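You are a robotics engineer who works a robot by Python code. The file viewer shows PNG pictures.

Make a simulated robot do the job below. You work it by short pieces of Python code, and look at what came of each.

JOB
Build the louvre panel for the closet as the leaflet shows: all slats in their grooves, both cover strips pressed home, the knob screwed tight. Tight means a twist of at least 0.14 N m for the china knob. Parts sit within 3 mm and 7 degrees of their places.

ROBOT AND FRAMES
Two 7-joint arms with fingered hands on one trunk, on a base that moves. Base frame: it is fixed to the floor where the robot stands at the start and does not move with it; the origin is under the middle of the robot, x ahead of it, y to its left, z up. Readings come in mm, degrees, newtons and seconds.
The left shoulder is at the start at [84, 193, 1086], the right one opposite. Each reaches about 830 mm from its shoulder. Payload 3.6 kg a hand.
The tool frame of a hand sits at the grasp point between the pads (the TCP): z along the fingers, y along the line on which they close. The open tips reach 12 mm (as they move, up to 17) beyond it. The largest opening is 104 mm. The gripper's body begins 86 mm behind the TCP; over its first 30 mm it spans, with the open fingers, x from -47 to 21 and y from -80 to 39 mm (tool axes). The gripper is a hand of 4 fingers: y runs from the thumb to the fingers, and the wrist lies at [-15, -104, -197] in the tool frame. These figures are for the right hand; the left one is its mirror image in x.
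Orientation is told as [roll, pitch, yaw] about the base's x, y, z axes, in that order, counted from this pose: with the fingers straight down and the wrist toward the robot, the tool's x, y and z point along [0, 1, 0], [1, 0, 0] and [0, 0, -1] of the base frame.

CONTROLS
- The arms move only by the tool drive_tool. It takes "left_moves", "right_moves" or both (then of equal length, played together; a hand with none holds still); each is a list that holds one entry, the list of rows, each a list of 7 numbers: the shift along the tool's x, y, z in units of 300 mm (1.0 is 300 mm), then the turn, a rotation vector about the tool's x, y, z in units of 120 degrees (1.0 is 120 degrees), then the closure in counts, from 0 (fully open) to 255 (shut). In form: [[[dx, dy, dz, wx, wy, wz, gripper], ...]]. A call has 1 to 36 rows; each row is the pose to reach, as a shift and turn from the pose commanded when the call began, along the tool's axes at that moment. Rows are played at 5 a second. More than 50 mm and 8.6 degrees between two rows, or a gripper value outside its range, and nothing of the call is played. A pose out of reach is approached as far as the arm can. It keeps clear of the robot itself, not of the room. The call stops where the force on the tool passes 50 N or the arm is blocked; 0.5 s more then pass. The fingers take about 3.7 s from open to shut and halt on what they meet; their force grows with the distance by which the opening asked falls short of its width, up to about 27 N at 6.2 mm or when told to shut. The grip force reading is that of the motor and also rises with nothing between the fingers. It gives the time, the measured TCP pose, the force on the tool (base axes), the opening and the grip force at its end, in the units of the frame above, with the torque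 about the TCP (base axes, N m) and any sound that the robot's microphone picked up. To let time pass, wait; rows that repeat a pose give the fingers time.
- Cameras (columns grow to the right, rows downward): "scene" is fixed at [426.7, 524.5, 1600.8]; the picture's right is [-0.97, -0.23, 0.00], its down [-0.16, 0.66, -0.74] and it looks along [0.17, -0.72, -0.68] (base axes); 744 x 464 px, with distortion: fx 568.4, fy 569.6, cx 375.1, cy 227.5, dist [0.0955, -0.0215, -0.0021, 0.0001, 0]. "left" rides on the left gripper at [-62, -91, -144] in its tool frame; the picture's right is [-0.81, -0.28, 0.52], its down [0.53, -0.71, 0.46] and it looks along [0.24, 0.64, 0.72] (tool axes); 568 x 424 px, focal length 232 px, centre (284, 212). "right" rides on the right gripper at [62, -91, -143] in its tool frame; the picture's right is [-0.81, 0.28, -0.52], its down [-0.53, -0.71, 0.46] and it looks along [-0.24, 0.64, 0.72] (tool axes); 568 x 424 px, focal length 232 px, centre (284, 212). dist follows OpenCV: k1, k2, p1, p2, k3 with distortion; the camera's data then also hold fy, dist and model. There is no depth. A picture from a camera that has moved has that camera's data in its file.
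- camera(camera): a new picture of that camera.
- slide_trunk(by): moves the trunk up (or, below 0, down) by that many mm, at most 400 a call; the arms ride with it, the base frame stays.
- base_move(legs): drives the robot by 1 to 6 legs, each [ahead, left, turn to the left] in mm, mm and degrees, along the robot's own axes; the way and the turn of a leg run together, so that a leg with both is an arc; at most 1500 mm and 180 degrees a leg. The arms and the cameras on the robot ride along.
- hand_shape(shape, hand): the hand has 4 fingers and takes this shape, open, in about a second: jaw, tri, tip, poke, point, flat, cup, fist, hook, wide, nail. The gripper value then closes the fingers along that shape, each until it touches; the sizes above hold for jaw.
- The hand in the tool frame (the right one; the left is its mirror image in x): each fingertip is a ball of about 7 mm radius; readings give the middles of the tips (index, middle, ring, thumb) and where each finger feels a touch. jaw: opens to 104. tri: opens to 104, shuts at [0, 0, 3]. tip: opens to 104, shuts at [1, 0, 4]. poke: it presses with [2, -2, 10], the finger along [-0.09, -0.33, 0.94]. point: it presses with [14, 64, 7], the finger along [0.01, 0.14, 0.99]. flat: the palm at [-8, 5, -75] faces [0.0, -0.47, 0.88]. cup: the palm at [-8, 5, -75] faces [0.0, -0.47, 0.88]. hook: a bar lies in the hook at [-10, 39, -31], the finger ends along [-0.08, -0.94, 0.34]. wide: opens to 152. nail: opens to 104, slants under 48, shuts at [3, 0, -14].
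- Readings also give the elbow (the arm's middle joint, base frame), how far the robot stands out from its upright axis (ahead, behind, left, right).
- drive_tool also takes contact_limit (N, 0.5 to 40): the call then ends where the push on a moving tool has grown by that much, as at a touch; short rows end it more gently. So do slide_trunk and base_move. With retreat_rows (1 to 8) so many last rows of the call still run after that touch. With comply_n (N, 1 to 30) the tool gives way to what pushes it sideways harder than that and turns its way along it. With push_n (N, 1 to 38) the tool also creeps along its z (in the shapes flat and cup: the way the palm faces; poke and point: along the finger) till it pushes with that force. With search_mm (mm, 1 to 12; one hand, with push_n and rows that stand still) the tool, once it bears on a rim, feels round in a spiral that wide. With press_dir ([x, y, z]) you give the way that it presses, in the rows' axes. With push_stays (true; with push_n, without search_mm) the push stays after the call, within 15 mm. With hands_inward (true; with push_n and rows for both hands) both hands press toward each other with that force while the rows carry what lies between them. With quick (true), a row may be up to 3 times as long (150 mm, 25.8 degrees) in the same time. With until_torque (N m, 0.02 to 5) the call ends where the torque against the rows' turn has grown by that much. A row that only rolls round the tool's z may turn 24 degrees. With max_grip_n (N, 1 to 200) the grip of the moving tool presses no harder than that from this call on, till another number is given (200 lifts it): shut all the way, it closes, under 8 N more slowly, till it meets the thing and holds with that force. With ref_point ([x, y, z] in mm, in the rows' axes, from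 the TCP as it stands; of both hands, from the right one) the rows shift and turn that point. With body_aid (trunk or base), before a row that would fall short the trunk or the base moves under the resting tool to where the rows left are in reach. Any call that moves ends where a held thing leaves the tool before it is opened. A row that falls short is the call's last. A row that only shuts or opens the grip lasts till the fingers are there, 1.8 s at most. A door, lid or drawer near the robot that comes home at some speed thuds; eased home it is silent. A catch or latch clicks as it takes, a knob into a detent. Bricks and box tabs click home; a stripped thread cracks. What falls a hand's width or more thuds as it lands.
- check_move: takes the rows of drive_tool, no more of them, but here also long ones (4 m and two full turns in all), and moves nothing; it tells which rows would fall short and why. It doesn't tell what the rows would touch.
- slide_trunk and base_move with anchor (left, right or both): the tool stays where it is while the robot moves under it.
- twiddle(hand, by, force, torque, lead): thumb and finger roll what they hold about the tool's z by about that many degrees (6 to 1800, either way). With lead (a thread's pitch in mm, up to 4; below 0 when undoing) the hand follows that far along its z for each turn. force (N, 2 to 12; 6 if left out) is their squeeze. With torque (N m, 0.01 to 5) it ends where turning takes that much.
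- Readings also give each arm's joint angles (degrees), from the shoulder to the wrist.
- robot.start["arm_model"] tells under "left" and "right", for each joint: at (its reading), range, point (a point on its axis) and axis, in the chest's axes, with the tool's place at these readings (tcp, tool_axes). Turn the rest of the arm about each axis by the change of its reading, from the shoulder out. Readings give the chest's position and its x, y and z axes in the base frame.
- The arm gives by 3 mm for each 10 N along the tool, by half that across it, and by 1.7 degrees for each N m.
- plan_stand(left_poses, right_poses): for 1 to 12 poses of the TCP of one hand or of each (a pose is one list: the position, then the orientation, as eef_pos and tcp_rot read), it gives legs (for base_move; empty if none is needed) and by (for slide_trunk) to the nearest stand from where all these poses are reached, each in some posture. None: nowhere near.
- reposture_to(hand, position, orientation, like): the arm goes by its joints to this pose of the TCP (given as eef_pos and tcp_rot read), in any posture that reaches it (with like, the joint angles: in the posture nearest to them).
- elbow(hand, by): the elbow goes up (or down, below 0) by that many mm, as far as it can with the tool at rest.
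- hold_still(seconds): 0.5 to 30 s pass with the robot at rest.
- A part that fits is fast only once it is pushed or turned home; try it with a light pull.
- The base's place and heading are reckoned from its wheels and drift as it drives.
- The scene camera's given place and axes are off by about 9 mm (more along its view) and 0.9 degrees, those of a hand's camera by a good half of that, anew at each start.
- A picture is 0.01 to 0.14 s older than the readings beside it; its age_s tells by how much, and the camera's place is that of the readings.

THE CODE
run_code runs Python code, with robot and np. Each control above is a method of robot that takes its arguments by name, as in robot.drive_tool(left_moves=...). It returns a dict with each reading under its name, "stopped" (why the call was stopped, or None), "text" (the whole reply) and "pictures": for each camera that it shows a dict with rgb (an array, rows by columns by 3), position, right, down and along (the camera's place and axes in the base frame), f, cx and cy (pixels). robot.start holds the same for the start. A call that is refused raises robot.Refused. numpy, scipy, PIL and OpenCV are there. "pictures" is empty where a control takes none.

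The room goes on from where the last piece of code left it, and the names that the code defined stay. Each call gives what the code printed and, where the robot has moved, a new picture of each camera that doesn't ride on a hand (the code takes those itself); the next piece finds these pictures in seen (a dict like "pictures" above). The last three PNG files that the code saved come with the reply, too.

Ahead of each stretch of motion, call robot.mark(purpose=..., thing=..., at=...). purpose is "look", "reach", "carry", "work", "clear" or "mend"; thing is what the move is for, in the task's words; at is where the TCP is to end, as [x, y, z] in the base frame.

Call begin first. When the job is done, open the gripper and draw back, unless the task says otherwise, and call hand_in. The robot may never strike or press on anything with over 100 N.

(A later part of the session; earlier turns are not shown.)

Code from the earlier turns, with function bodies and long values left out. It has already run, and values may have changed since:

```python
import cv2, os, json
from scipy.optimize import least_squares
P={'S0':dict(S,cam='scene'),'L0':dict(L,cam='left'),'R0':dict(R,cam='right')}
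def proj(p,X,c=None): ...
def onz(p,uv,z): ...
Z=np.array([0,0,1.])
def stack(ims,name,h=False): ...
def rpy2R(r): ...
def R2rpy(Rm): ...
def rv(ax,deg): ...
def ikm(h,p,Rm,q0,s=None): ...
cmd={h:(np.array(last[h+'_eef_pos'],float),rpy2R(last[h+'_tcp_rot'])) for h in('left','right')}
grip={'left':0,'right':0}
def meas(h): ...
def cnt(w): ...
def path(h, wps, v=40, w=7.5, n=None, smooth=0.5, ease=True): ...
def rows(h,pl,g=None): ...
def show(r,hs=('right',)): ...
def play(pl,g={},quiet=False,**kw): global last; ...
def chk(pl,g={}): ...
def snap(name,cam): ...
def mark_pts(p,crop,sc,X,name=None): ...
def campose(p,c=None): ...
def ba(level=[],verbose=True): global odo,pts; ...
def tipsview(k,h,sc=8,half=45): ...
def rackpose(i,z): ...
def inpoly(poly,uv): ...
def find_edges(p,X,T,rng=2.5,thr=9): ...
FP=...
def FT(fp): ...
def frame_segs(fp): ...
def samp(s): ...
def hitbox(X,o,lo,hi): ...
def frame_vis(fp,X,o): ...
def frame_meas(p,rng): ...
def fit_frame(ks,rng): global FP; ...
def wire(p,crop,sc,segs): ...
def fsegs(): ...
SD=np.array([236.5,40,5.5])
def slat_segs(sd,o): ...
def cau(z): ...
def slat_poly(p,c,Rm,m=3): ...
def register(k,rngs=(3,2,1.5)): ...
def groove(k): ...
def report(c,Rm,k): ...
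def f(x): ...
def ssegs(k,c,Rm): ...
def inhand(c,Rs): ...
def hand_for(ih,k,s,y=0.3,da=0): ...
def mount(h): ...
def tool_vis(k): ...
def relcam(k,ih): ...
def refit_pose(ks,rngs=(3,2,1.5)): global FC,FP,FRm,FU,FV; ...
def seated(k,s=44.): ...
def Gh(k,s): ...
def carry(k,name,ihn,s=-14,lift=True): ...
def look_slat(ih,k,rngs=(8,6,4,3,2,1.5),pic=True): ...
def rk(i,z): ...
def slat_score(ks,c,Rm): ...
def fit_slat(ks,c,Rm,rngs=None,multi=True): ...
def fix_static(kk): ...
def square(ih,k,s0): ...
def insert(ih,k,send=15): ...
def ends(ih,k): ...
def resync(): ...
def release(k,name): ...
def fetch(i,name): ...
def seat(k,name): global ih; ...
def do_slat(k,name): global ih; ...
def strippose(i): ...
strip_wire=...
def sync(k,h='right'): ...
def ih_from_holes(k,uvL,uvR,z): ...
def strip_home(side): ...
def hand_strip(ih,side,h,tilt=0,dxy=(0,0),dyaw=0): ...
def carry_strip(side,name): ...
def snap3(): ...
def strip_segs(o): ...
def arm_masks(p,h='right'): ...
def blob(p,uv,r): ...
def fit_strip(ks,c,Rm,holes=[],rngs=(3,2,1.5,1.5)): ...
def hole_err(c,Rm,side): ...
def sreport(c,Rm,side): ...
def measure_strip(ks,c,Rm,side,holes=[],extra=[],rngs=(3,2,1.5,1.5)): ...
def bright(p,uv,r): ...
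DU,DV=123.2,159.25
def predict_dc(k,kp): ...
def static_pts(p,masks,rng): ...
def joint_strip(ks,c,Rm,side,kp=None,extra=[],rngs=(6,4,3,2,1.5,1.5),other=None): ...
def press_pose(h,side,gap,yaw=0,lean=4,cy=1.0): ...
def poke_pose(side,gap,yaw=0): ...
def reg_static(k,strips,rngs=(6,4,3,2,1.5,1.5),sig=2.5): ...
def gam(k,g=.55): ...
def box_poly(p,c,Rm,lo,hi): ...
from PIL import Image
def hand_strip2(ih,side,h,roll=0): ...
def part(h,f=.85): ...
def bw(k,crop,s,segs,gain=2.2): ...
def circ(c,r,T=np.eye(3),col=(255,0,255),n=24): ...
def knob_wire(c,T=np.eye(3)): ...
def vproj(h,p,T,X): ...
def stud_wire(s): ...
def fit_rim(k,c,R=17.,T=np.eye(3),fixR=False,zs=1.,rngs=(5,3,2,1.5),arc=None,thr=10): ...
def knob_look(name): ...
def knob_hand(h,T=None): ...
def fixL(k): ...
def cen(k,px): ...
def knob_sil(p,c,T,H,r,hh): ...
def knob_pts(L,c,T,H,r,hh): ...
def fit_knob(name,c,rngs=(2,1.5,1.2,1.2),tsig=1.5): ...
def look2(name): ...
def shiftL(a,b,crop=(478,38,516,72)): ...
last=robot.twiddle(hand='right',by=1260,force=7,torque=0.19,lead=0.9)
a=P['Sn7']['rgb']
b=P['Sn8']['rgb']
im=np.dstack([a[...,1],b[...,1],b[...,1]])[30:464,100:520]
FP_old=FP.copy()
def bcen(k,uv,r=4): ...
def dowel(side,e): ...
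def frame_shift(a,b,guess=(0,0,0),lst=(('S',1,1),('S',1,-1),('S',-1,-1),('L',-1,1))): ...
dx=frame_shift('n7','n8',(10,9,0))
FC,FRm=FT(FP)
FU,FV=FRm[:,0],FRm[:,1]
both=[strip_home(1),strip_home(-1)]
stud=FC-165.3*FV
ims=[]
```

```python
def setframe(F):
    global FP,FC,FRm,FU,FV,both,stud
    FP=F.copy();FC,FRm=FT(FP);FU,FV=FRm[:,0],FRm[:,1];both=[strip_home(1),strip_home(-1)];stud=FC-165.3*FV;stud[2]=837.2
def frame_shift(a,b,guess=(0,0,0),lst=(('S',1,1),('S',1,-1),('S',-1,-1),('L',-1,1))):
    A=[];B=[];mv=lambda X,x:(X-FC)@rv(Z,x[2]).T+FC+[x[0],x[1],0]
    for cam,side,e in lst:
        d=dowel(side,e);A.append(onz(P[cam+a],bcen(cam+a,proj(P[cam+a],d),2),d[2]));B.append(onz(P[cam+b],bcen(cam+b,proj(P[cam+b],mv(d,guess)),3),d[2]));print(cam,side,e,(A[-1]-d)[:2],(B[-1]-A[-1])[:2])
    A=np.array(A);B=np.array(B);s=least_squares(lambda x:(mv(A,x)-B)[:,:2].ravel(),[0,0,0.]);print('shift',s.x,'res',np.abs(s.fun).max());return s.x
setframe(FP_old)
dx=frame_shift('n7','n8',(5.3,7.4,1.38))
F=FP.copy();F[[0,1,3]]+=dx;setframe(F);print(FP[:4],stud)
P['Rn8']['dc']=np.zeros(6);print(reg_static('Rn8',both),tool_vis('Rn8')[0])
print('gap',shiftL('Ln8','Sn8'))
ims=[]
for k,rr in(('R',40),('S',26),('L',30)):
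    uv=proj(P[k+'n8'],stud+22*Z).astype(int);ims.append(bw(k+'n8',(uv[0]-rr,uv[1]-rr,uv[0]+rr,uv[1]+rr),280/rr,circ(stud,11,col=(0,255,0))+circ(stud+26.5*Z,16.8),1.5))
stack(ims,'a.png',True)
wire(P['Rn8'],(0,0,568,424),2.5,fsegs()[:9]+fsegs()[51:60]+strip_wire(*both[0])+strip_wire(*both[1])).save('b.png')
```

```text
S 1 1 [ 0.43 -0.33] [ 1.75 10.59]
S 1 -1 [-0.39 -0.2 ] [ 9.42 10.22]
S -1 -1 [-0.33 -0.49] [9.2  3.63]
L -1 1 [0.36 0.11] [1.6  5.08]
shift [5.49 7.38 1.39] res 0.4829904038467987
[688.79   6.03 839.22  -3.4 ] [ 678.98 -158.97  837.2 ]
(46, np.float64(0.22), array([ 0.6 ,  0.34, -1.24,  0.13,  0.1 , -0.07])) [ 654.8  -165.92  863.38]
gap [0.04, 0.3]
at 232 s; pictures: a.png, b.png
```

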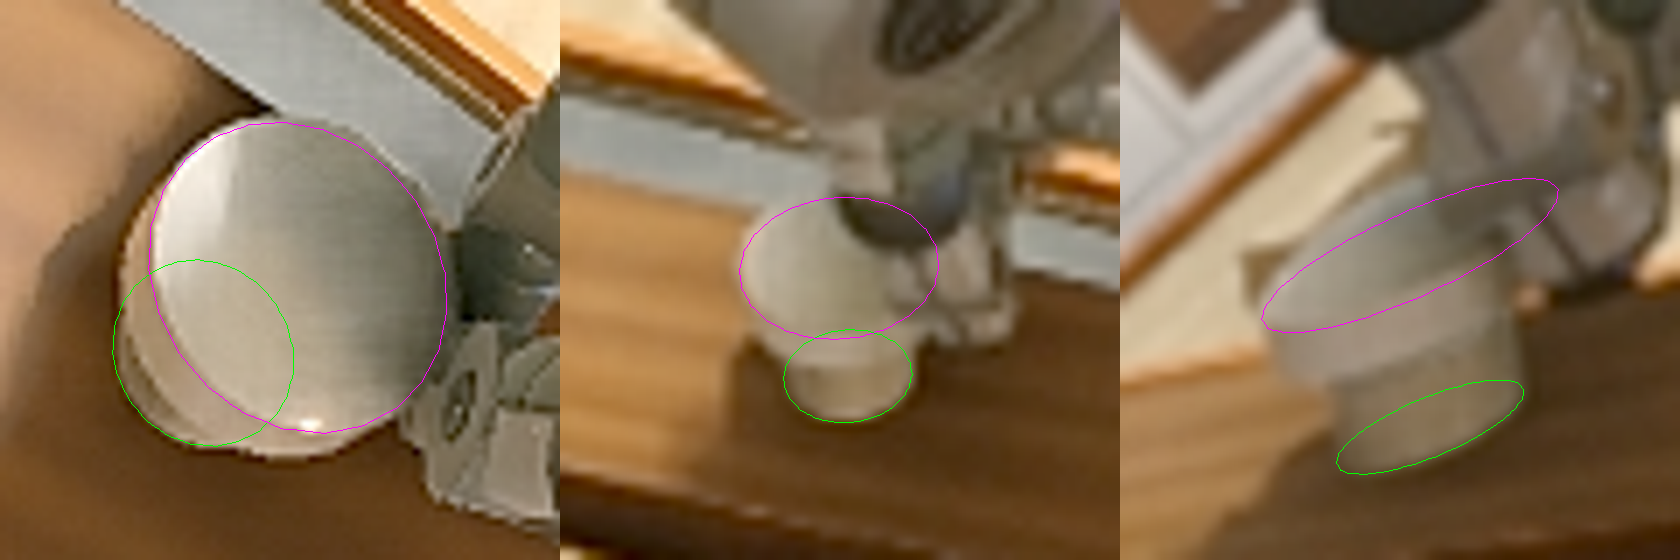

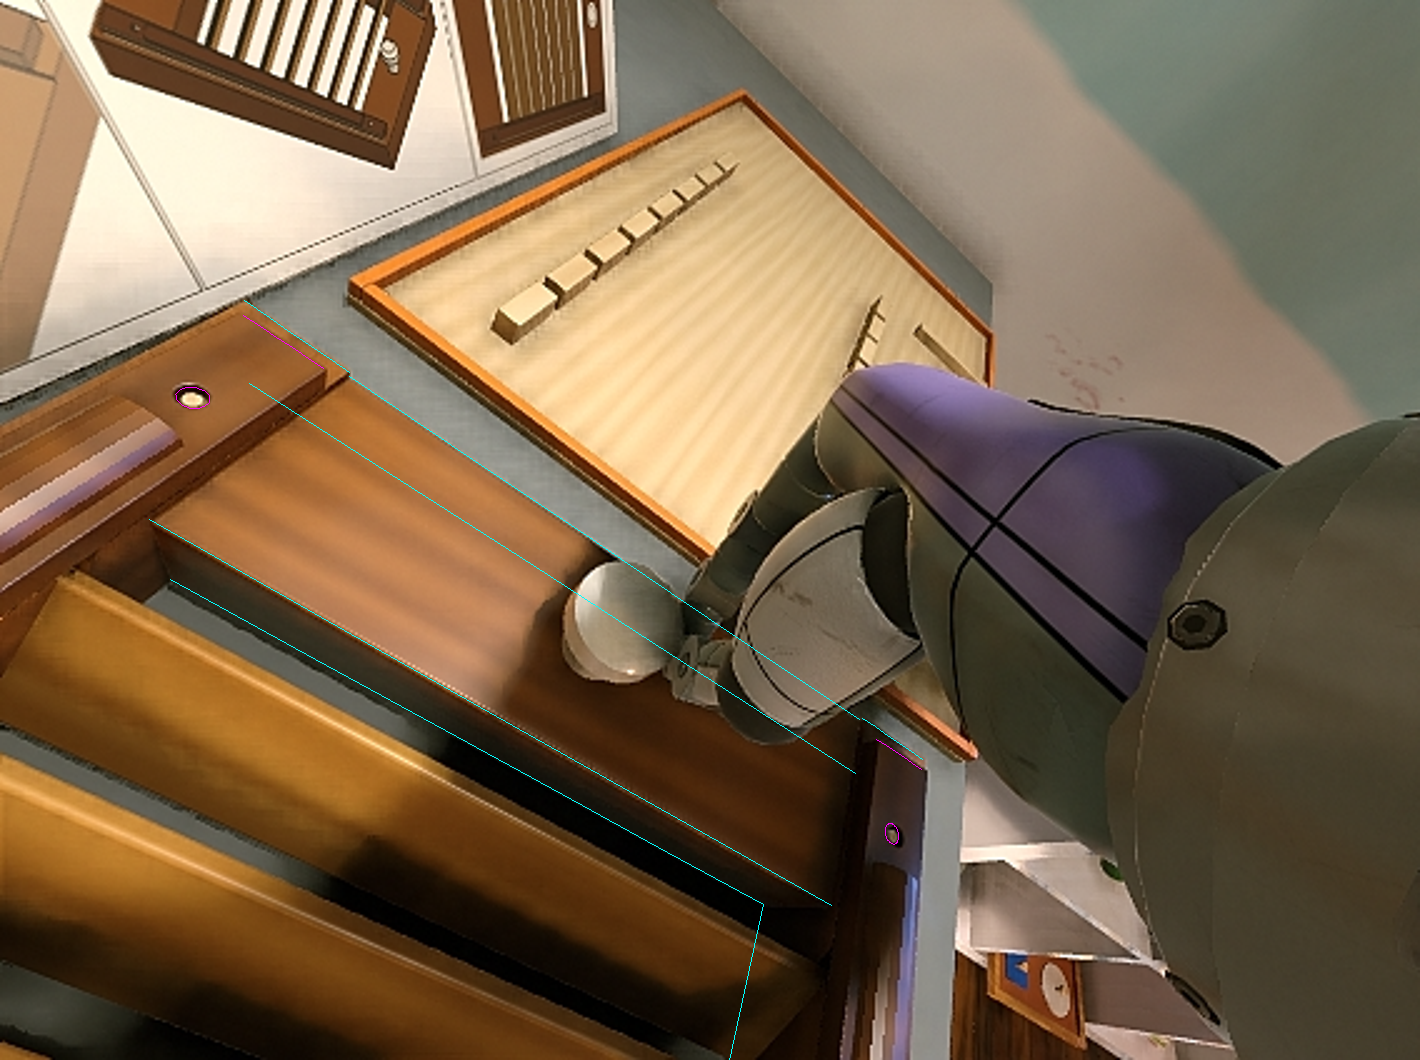

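```python
sync('Rn8');p0,T0=cmd['right'];Tt=rpy2R([0,0,-10])
over=stud+(26+34)*Z
pl=path('right',[(p0+[-5,-1.5,3],T0,6),(p0+[-3,0,30],rpy2R([0,0,-70]),12),(over,Tt)],w=8.2)
chk({'right':pl});print(np.array([np.r_[a[0],R2rpy(a[1])[2]] for a in pl]).round(1))
robot.mark(purpose='mend',thing='china knob',at=[float(x) for x in stud+26*Z])
play({'right':pl})
last=robot.hand_shape(shape='tri',hand='right');grip['right']=0.;show(last)
look2('n9')
for i in range(4):
    r=robot.camera(camera='scene');print(r.get('right_wrist_torque'),r.get('time'))
print(list(r))
```

```text
every row is in reach
right fingertips at the last pose, as now bent (base frame): [[682.0, -156.0, 894.0], [675.0, -167.0, 956.0], [671.0, -183.0, 963.0], [671.0, -157.0, 896.0]]
[[ 652.7 -166.7  865.   -91.3]
 [ 650.6 -167.2  871.6  -87.3]
 [ 651.1 -166.7  881.5  -79.2]
 [ 652.3 -166.1  890.5  -71. ]
 [ 655.2 -165.2  893.6  -62.9]
 [ 658.8 -164.3  894.2  -54.8]
 [ 662.5 -163.3  894.8  -46.6]
 [ 666.1 -162.3  895.3  -38.5]
 [ 669.8 -161.4  895.8  -30.3]
 [ 673.5 -160.4  896.4  -22.2]
 [ 677.1 -159.5  896.9  -14.1]
 [ 679.  -159.   897.2  -10. ]]
t 232.8 stopped: stopped in row 4 (right hand): the held thing left the tool; the commanded pose is now the measured one
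right pos [653.4, -166.6, 883.2] rot [0.4, 0.1, -78.9] F [0.7, 0.5, -0.6] T [-0.02, 0.03, -0.03] w 0.0 7.1 | meas-cmd [0. 0. 0.] [0. 0. 0.]
  > right joints allow a turn about the tool's z of: [50.0, -290.0]
  > stopped in row 4 (right hand): the held thing left the tool; the commanded pose is now the measured one
t 233.7 stopped: None
right pos [653.7, -166.3, 882.9] rot [0.4, 0.2, -78.9] F [-0.6, -0.6, -0.2] T [0.0, -0.04, -0.03] w 93.7 0.1 | meas-cmd [ 0.3  0.3 -0.3] [ 0.1   0.02 -0.  ]
(49, np.float64(0.19), array([ 1.13, -0.12, -1.43,  0.08,  0.01, -0.02])) vis [ 652.01 -165.72  883.12] tips [[6.8, 56.2, 3.0], [-9.1, 52.1, 4.0], [-25.2, -7.3, -55.0], [-0.1, -55.8, 2.7]]
None None
None None
None None
None None
['stopped', 'text', 'taken', 'pictures']
at 234 s; pictures: scene, a.png
```

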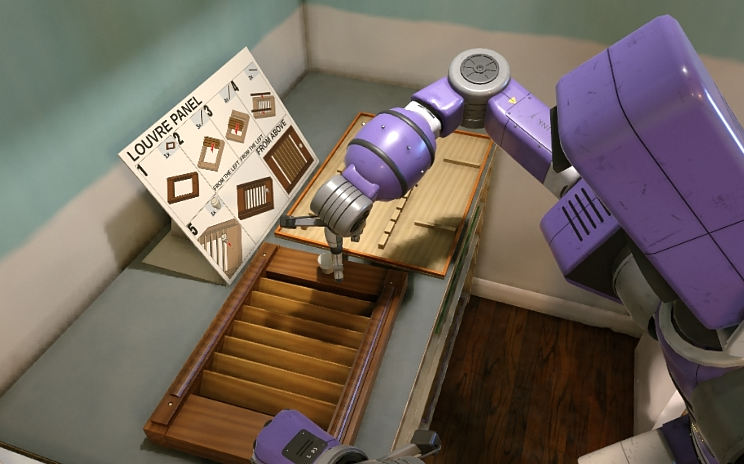

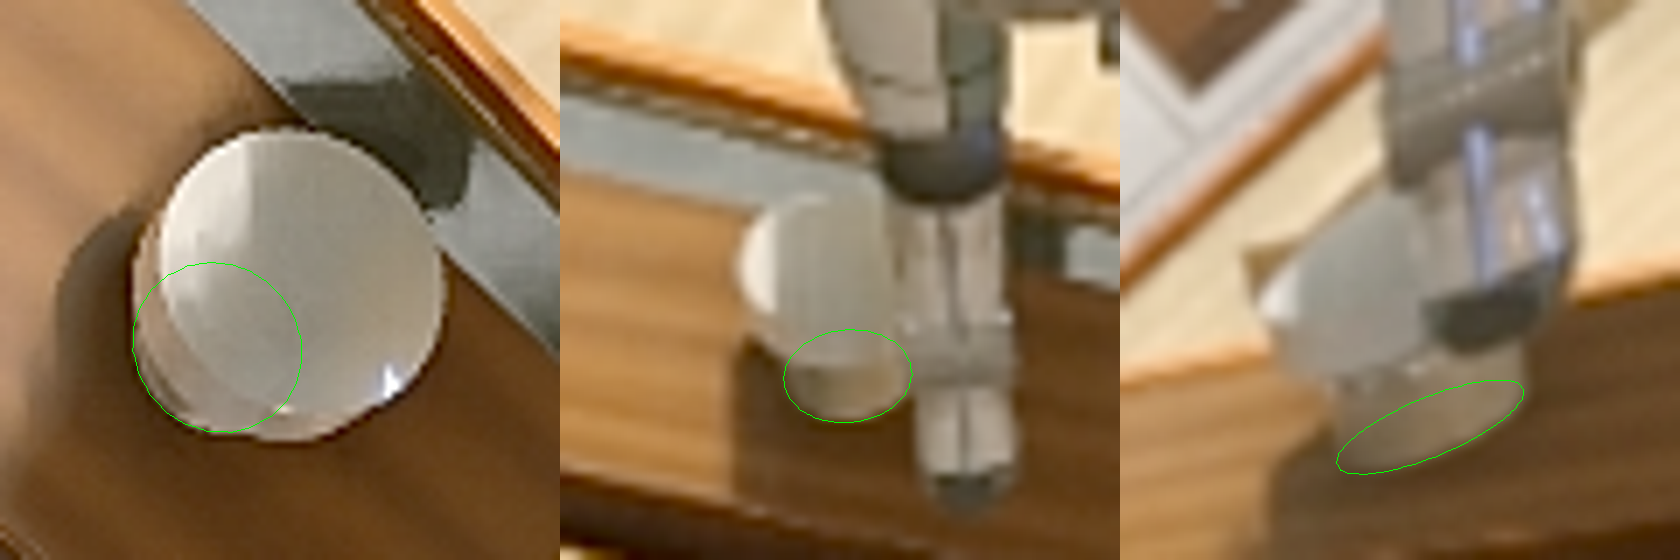

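```python
sync('Rn9');p0,T0=cmd['right'];Tt=rpy2R([0,0,-12]);kin=np.array([-.7,0,-1.])
pg=stud+26.3*Z-Tt@kin
pl=path('right',[(pg+16*Z,rpy2R([0,0,-30])),(pg,Tt,8)],w=8.2)
chk({'right':pl})
n=len(pl)
play({'right':pl},{'right':[cnt(w) for w in np.r_[np.linspace(92,52,n-2),52,52]]})
look2('n10')
pv,Tv=tool_vis('Rn10');uv=proj(P['Rn10'],pv).astype(int)
ck,_=fit_rim('Rn10',stud+26.3*Z,17.05,fixR=True,zs=.5,rngs=(4,2,1.5),arc=lambda u:u[:,0]<uv[0]+8);print(Tv.T@(ck-pv),Tv.T@(stud+26.3*Z-pv))
```

```text
every row is in reach
right fingertips at the last pose, as now bent (base frame): [[737.0, -162.0, 859.0], [734.0, -179.0, 858.0], [667.0, -181.0, 917.0], [621.0, -146.0, 860.0]]
t 236.5 stopped: None
right pos [679.8, -158.9, 861.4] rot [-0.1, -0.2, -11.9] F [-0.2, 0.3, 0.0] T [-0.03, -0.01, 0.02] w 50.7 0.0 | meas-cmd [ 0.68 -0.61 -1.1 ] [-0.14 -0.17  0.1 ]
  > right joints allow a turn about the tool's z of: [120.0, -210.0]
(60, np.float64(0.13), array([ 1.52,  0.07, -0.28,  0.22,  0.06, -0.17])) vis [ 679.91 -159.34  863.3 ] tips [[8.3, 31.9, 3.7], [-8.8, 32.8, 4.6], [-25.2, -7.3, -55.0], [0.2, -32.8, 3.1]]
Rn10 34 0.11241927256118264 [ 680.79 -159.61  864.12] 17.054010621637808
[-0.08  0.92 -0.82] [ 0.17 -0.99 -0.21]
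at 236 s; pictures: scene, a.png
```

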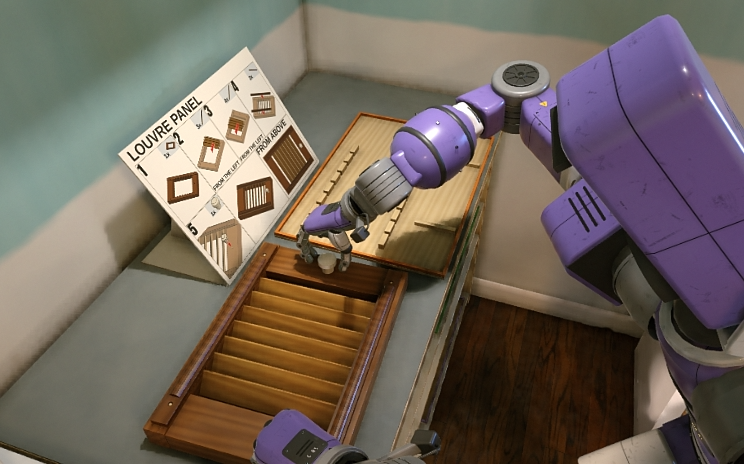

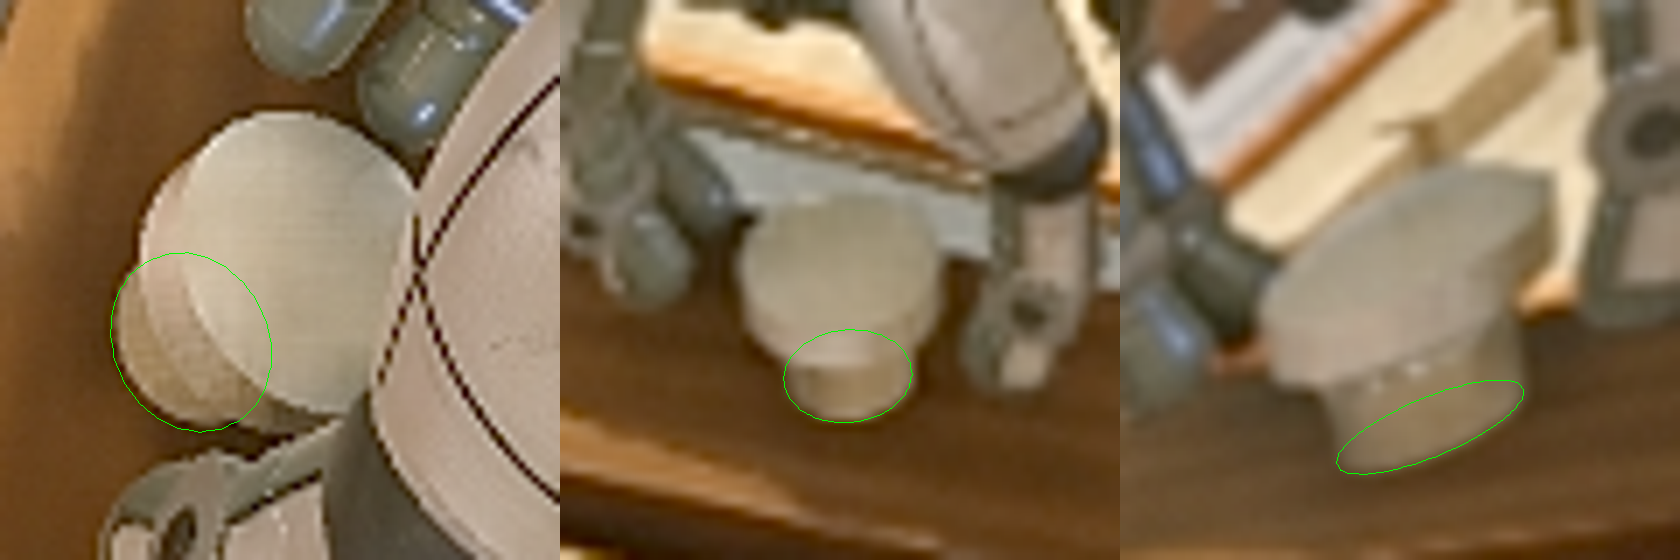

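```python
robot.mark(purpose='work',thing='china knob',at=[float(x) for x in cmd['right'][0]])
play({'right':[cmd['right']]},{'right':255},max_grip_n=14)
look2('n11');print(frame_shift('n8','n11'))
```

```text
t 238.4 stopped: None
right pos [679.4, -159.0, 861.0] rot [-0.1, -0.1, -12.1] F [0.3, -0.3, -0.2] T [-0.02, 0.02, -0.01] w 27.3 13.8 | meas-cmd [ 0.28 -0.71 -1.5 ] [-0.12 -0.08 -0.1 ]
  > left_mean force: [0.05, -0.05, -0.24]
  > right_mean force: [0.16, -0.23, 0.0]
  > right_touch: [[7.8, 15.1, 3.6], [-6.8, 15.1, 4.1], -, [-0.2, -17.4, 2.7]]
  > right joints allow a turn about the tool's z of: [120.0, -210.0]
(61, np.float64(0.15), array([ 0.13, -0.59, -0.79,  0.09,  0.13, -0.19])) vis [ 679.44 -159.28  862.7 ] tips [[9.1, 18.4, 4.0], [-8.5, 18.8, 3.7], [-25.7, -6.6, -60.7], [-0.5, -22.8, 3.6]]
S 1 1 [ 0.33 -0.38] [-0.01  0.01]
S 1 -1 [-0.53 -0.06] [-0.01  0.02]
S -1 -1 [-0.26 -0.98] [0. 0.]
L -1 1 [0.54 0.51] [-0.24 -0.26]
shift [-0.06 -0.06  0.03] res 0.15246285587932107
[-0.06 -0.06  0.03]
at 238 s; pictures: scene, a.png
```

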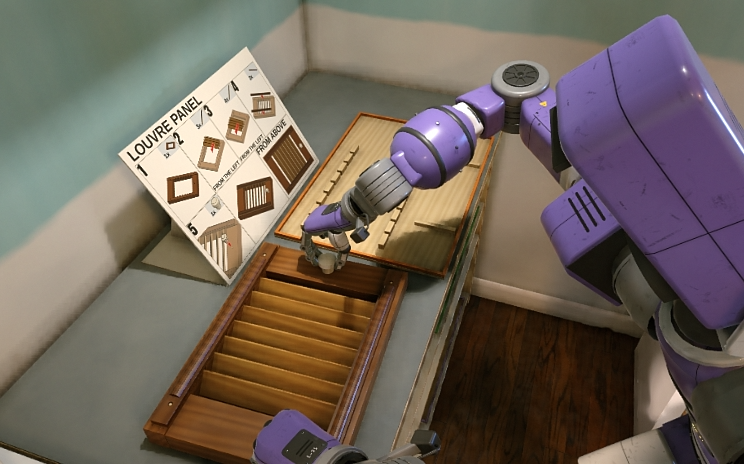

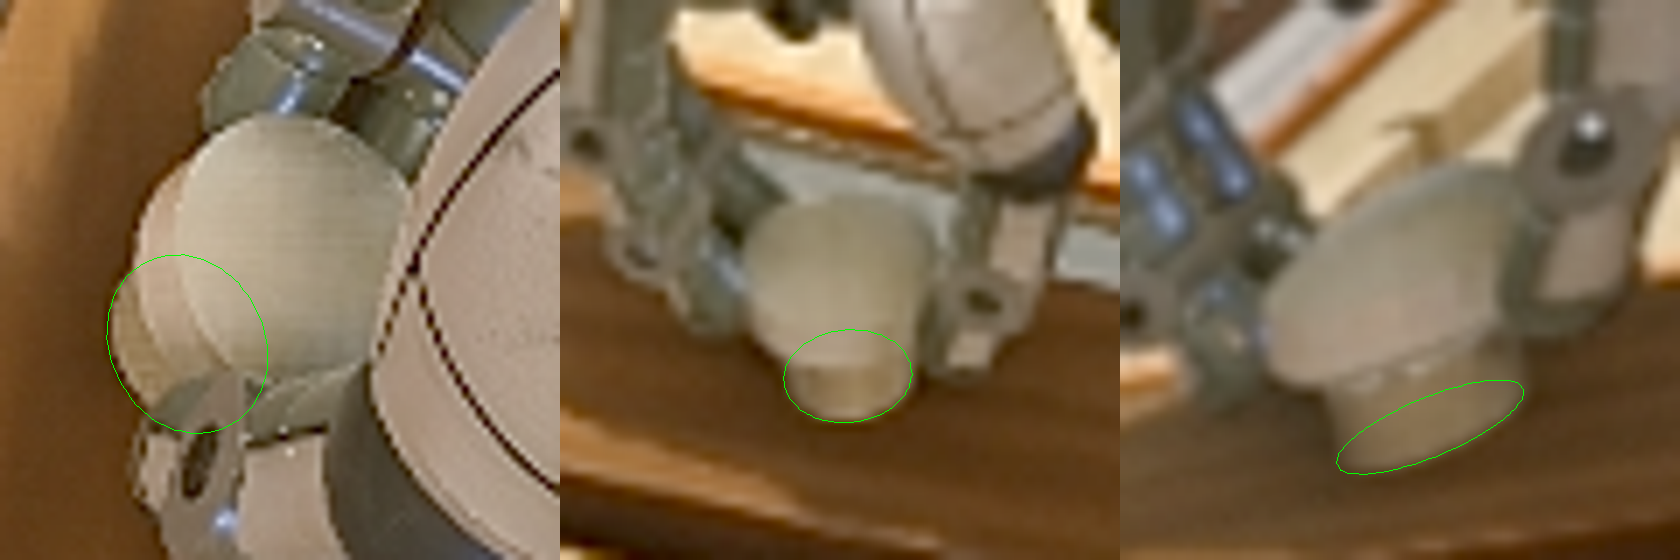

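```python
p0,T0=cmd['right']
play({'right':[(p0,T0@rv(Z,2*i)) for i in range(1,15)]},until_torque=0.19)
look2('n12');print(frame_shift('n8','n12'));print('gap',shiftL('Ln11','Ln12'))
```

```text
t 240.2 stopped: stopped in row 5 (right hand): the torque grew by the amount asked; the commanded pose is now the measured one
right pos [679.6, -158.3, 862.7] rot [0.1, -0.3, -20.2] F [0.3, 0.1, 0.7] T [-0.02, -0.01, 0.16] w 25.5 13.5 | meas-cmd [0. 0. 0.] [0. 0. 0.]
  > right_touch: [[6.7, 13.7, 4.4], [-7.4, 14.6, 4.0], -, [-0.9, -16.8, 2.1]]
  > right joints allow a turn about the tool's z of: [130.0, -220.0]
  > stopped in row 5 (right hand): the torque grew by the amount asked; the commanded pose is now the measured one
(61, np.float64(0.16), array([ 1.24, -0.05, -0.14, -0.02, -0.07, -0.11])) vis [ 679.88 -158.63  862.58] tips [[9.6, 18.2, 4.2], [-8.1, 21.0, 3.7], [-24.9, -3.1, -66.0], [-1.7, -21.8, 2.9]]
S 1 1 [ 0.33 -0.38] [0.01 0.01]
S 1 -1 [-0.53 -0.06] [-0.01  0.03]
S -1 -1 [-0.26 -0.98] [0.07 0.02]
L -1 1 [0.54 0.51] [-0.16 -0.25]
shift [-0.02 -0.05  0.02] res 0.15842911096237344
[-0.02 -0.05  0.02]
gap [0.3, 0.26]
at 240 s; pictures: scene, a.png
```

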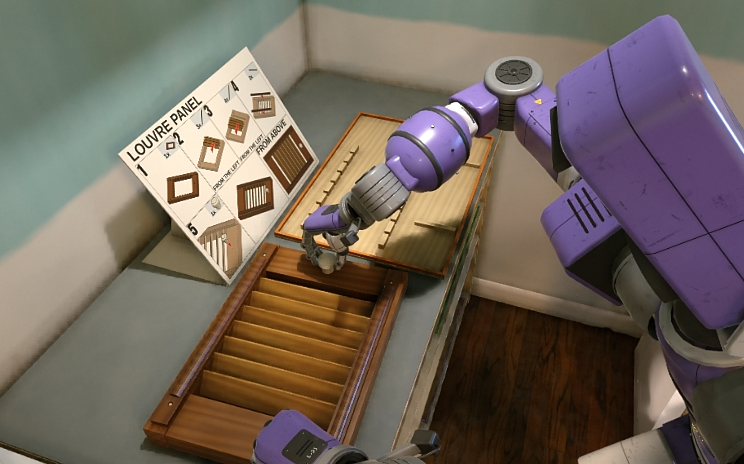

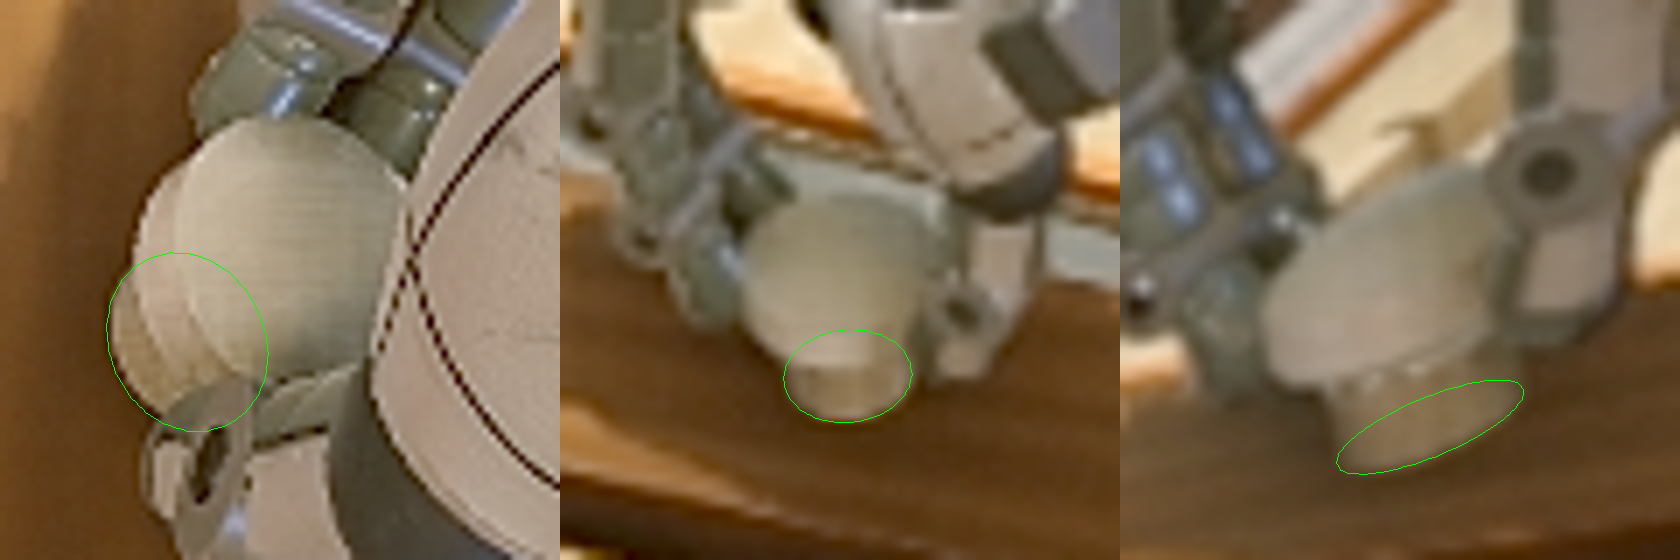

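```python
tz=[]
for i in range(4):
    last=robot.hold_still(seconds=0.5);tz.append(last['right_wrist_torque'][2])
print(tz,np.mean(tz));show(last)
```

```text
[0.28, 0.28, 0.32, 0.28] 0.29000000000000004
t 242.3 stopped: None
right pos [679.5, -158.6, 862.8] rot [0.1, -0.3, -20.1] F [0.2, 0.4, -0.1] T [0.0, -0.03, 0.28] w 25.4 13.7 | meas-cmd [-0.1 -0.3  0.1] [-0.  -0.   0.1]
  > left_mean force: [-0.18, -0.37, 0.36]
  > right_mean force: [0.53, -1.21, 0.37]
  > right_touch: [[7.0, 14.6, 4.3], [-6.9, 15.1, 4.3], -, [-1.1, -17.0, 2.9]]
at 242 s; pictures: scene
```

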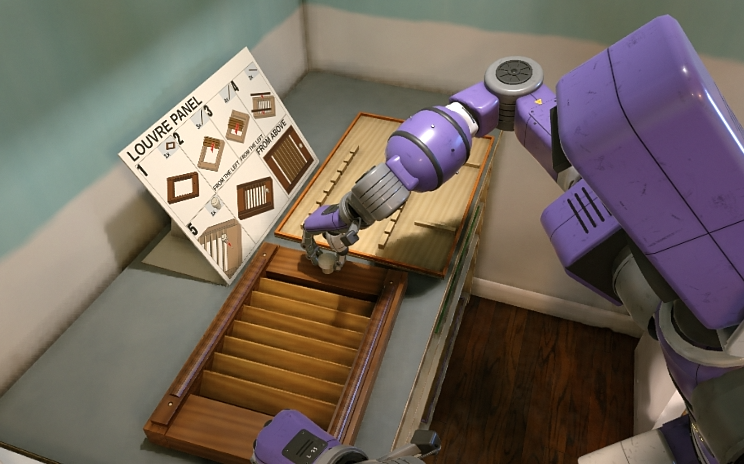

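```python
cmd['right']=meas('right');p0,T0=cmd['right']
endR=np.array([630,-290,965.]);endL=np.array([585,290,975.])
robot.mark(purpose='clear',thing='china knob',at=[float(x) for x in endR])
play({'right':[(p0,T0)]},{'right':cnt(50)})
plr=path('right',[(p0+32*Z,T0,14),(endR,rpy2R([0,0,-15]),35)],n=8)
pll=path('left',[(endL,cmd['left'][1])],n=8)
chk({'right':plr,'left':pll})
if last['right_width']>42 and not last['stopped']:
    play({'right':plr,'left':pll},{'right':0})
for k,cam in (('Rf','right'),('Lf','left'),('Sf','scene')):snap(k,cam)
fix_static('Sf')
for k in ('Rf','Lf'):print(reg_static(k,both),tool_vis(k)[0])
print(frame_shift('n8','f',lst=(('S',1,1),('S',1,-1),('S',-1,-1))))
print('gap',shiftL('Rf','Lf'),shiftL('Sf','Sn10'))
def slat_wires(p):
    o=campose(p)[0];out=[]
    for j in range(1,8):
        cs,GG=seated(j,42.2);cs=cs-GG[:,1]*.6
        out+=[(GG@np.array([-108,*a[1:]])+cs,GG@np.array([108,*b[1:]])+cs,(0,255,255)) for a,b,_ in slat_segs(SD,GG.T@(o-cs))[:2] if a[2]<0]
    return out
wire(P['Rf'],(0,60,330,400),4,slat_wires(P['Rf'])+circ(stud,11,col=(0,255,0))).save('a.png')
wire(P['Sf'],(130,220,430,464),5,slat_wires(P['Sf'])).save('b.png')
wire(P['Lf'],(260,0,568,300),4,[]).save('c.png')
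```

```text
t 243.9 stopped: None
right pos [679.5, -158.5, 862.7] rot [0.2, -0.3, -20.6] F [-0.3, 0.0, -0.3] T [0.0, 0.0, 0.03] w 49.7 0.0 | meas-cmd [ 0.   0.1 -0.1] [ 0.09 -0.03 -0.5 ]
  > left_mean force: [-0.13, -0.09, -0.09]
  > right_mean force: [0.06, -0.21, 0.16]
  > right joints allow a turn about the tool's z of: [130.0, -220.0]
every row is in reach
left fingertips at the last pose, as now bent (base frame): [[584.0, 287.0, 973.0], [572.0, 307.0, 1019.0], [574.0, 324.0, 1026.0], [568.0, 292.0, 1014.0]]
right fingertips at the last pose, as now bent (base frame): [[662.0, -289.0, 960.0], [658.0, -305.0, 960.0], [616.0, -312.0, 1020.0], [597.0, -281.0, 961.0]]
t 246.0 stopped: None
right pos [630.0, -290.6, 964.7] rot [0.0, -0.1, -15.5] F [0.7, 0.2, 0.2] T [0.01, 0.05, 0.0] w 96.9 0.0 | meas-cmd [ 0.  -0.6 -0.3] [-0.03 -0.1  -0.5 ]
left pos [584.9, 291.6, 975.8] rot [-0.4, -18.4, -24.8] F [-0.1, -0.5, 1.0] T [0.01, -0.02, 0.01] w 0.2 0.1 | meas-cmd [-0.1  1.6  0.8] [ 0.1  -0.05  0.06]
  > left joints allow a turn about the tool's z of: [180.0, -150.0]
  > right joints allow a turn about the tool's z of: [170.0, -190.0]
(49, np.float64(0.15), array([ 2.24, -0.56, -1.68,  0.11, -0.12,  0.05])) [ 629.77 -291.18  964.76]
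(128, np.float64(0.14), array([ 1.23, -0.19,  1.7 , -0.08,  0.18,  0.05])) [585.35 289.53 975.3 ]
S 1 1 [ 0.33 -0.38] [-0.    0.01]
S 1 -1 [-0.53 -0.06] [-0.01  0.03]
S -1 -1 [-0.26 -0.98] [0.35 0.28]
shift [ 0.12  0.11 -0.01] res 0.2493918251246896
[ 0.12  0.11 -0.01]
gap [3.37, -0.49] [0.27, 0.34]
at 247 s; pictures: scene, a.png, b.png, c.png
```

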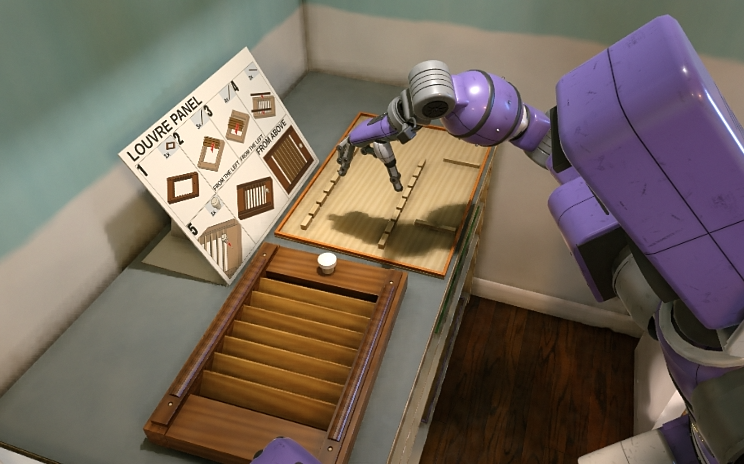

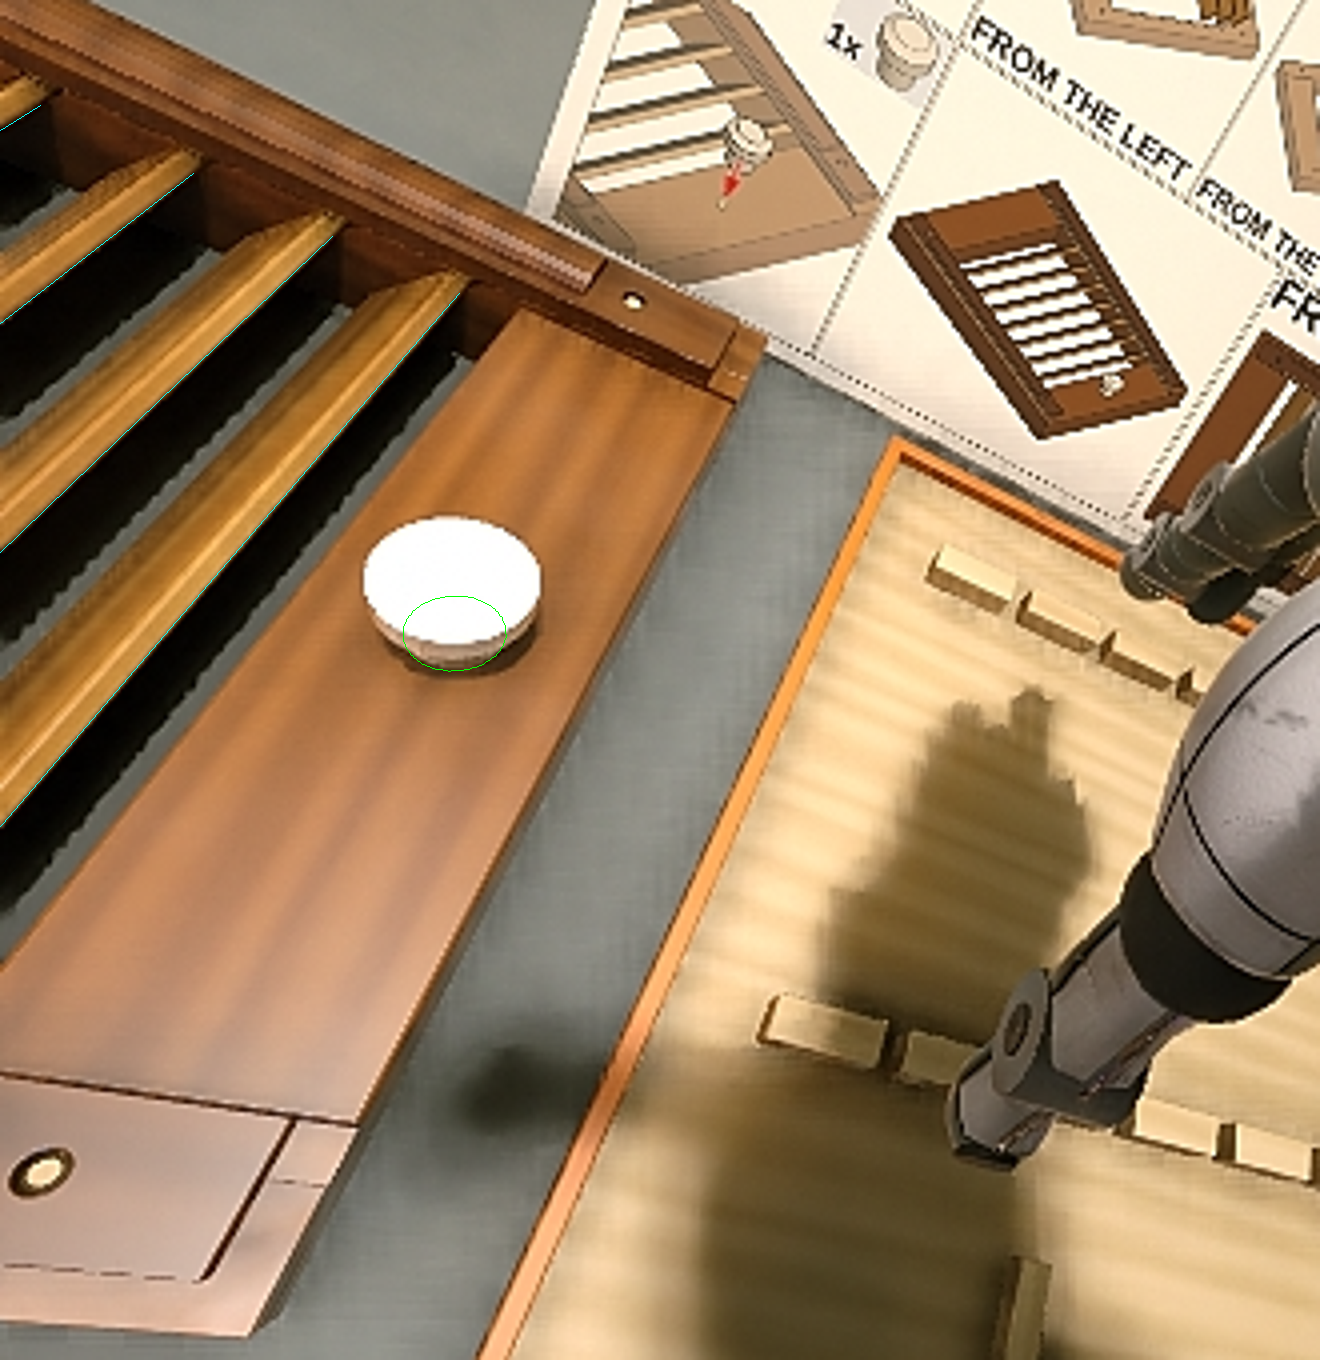

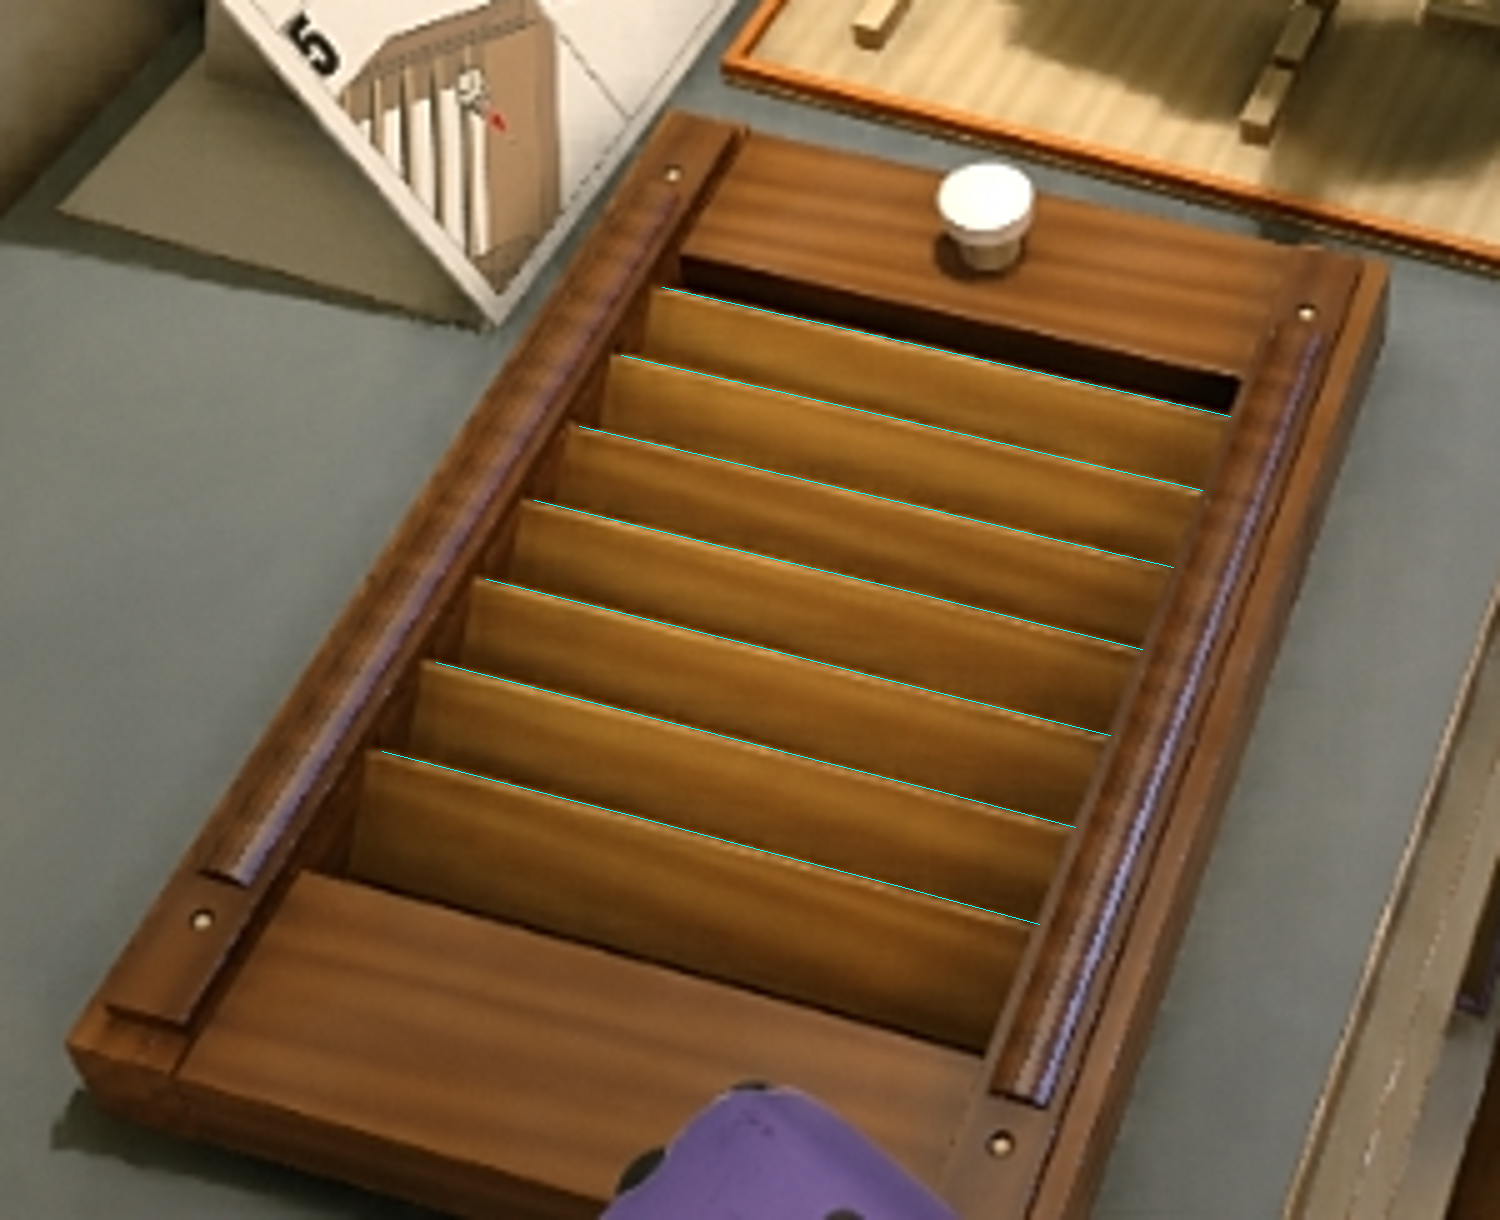

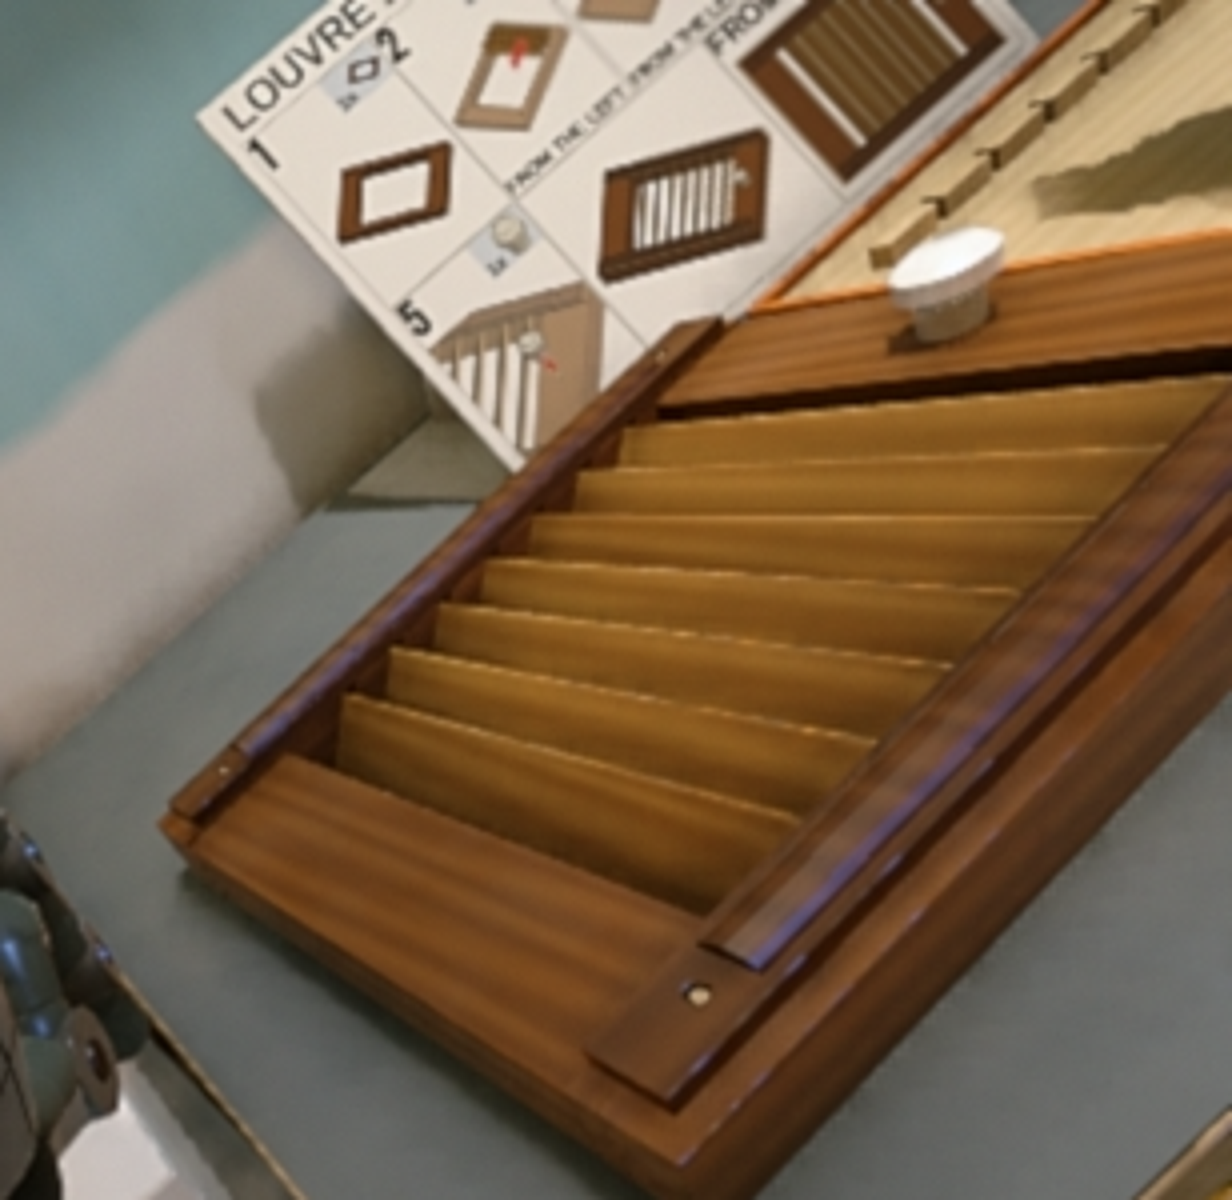

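Request:
hand_in()

```text
Handed in.
```

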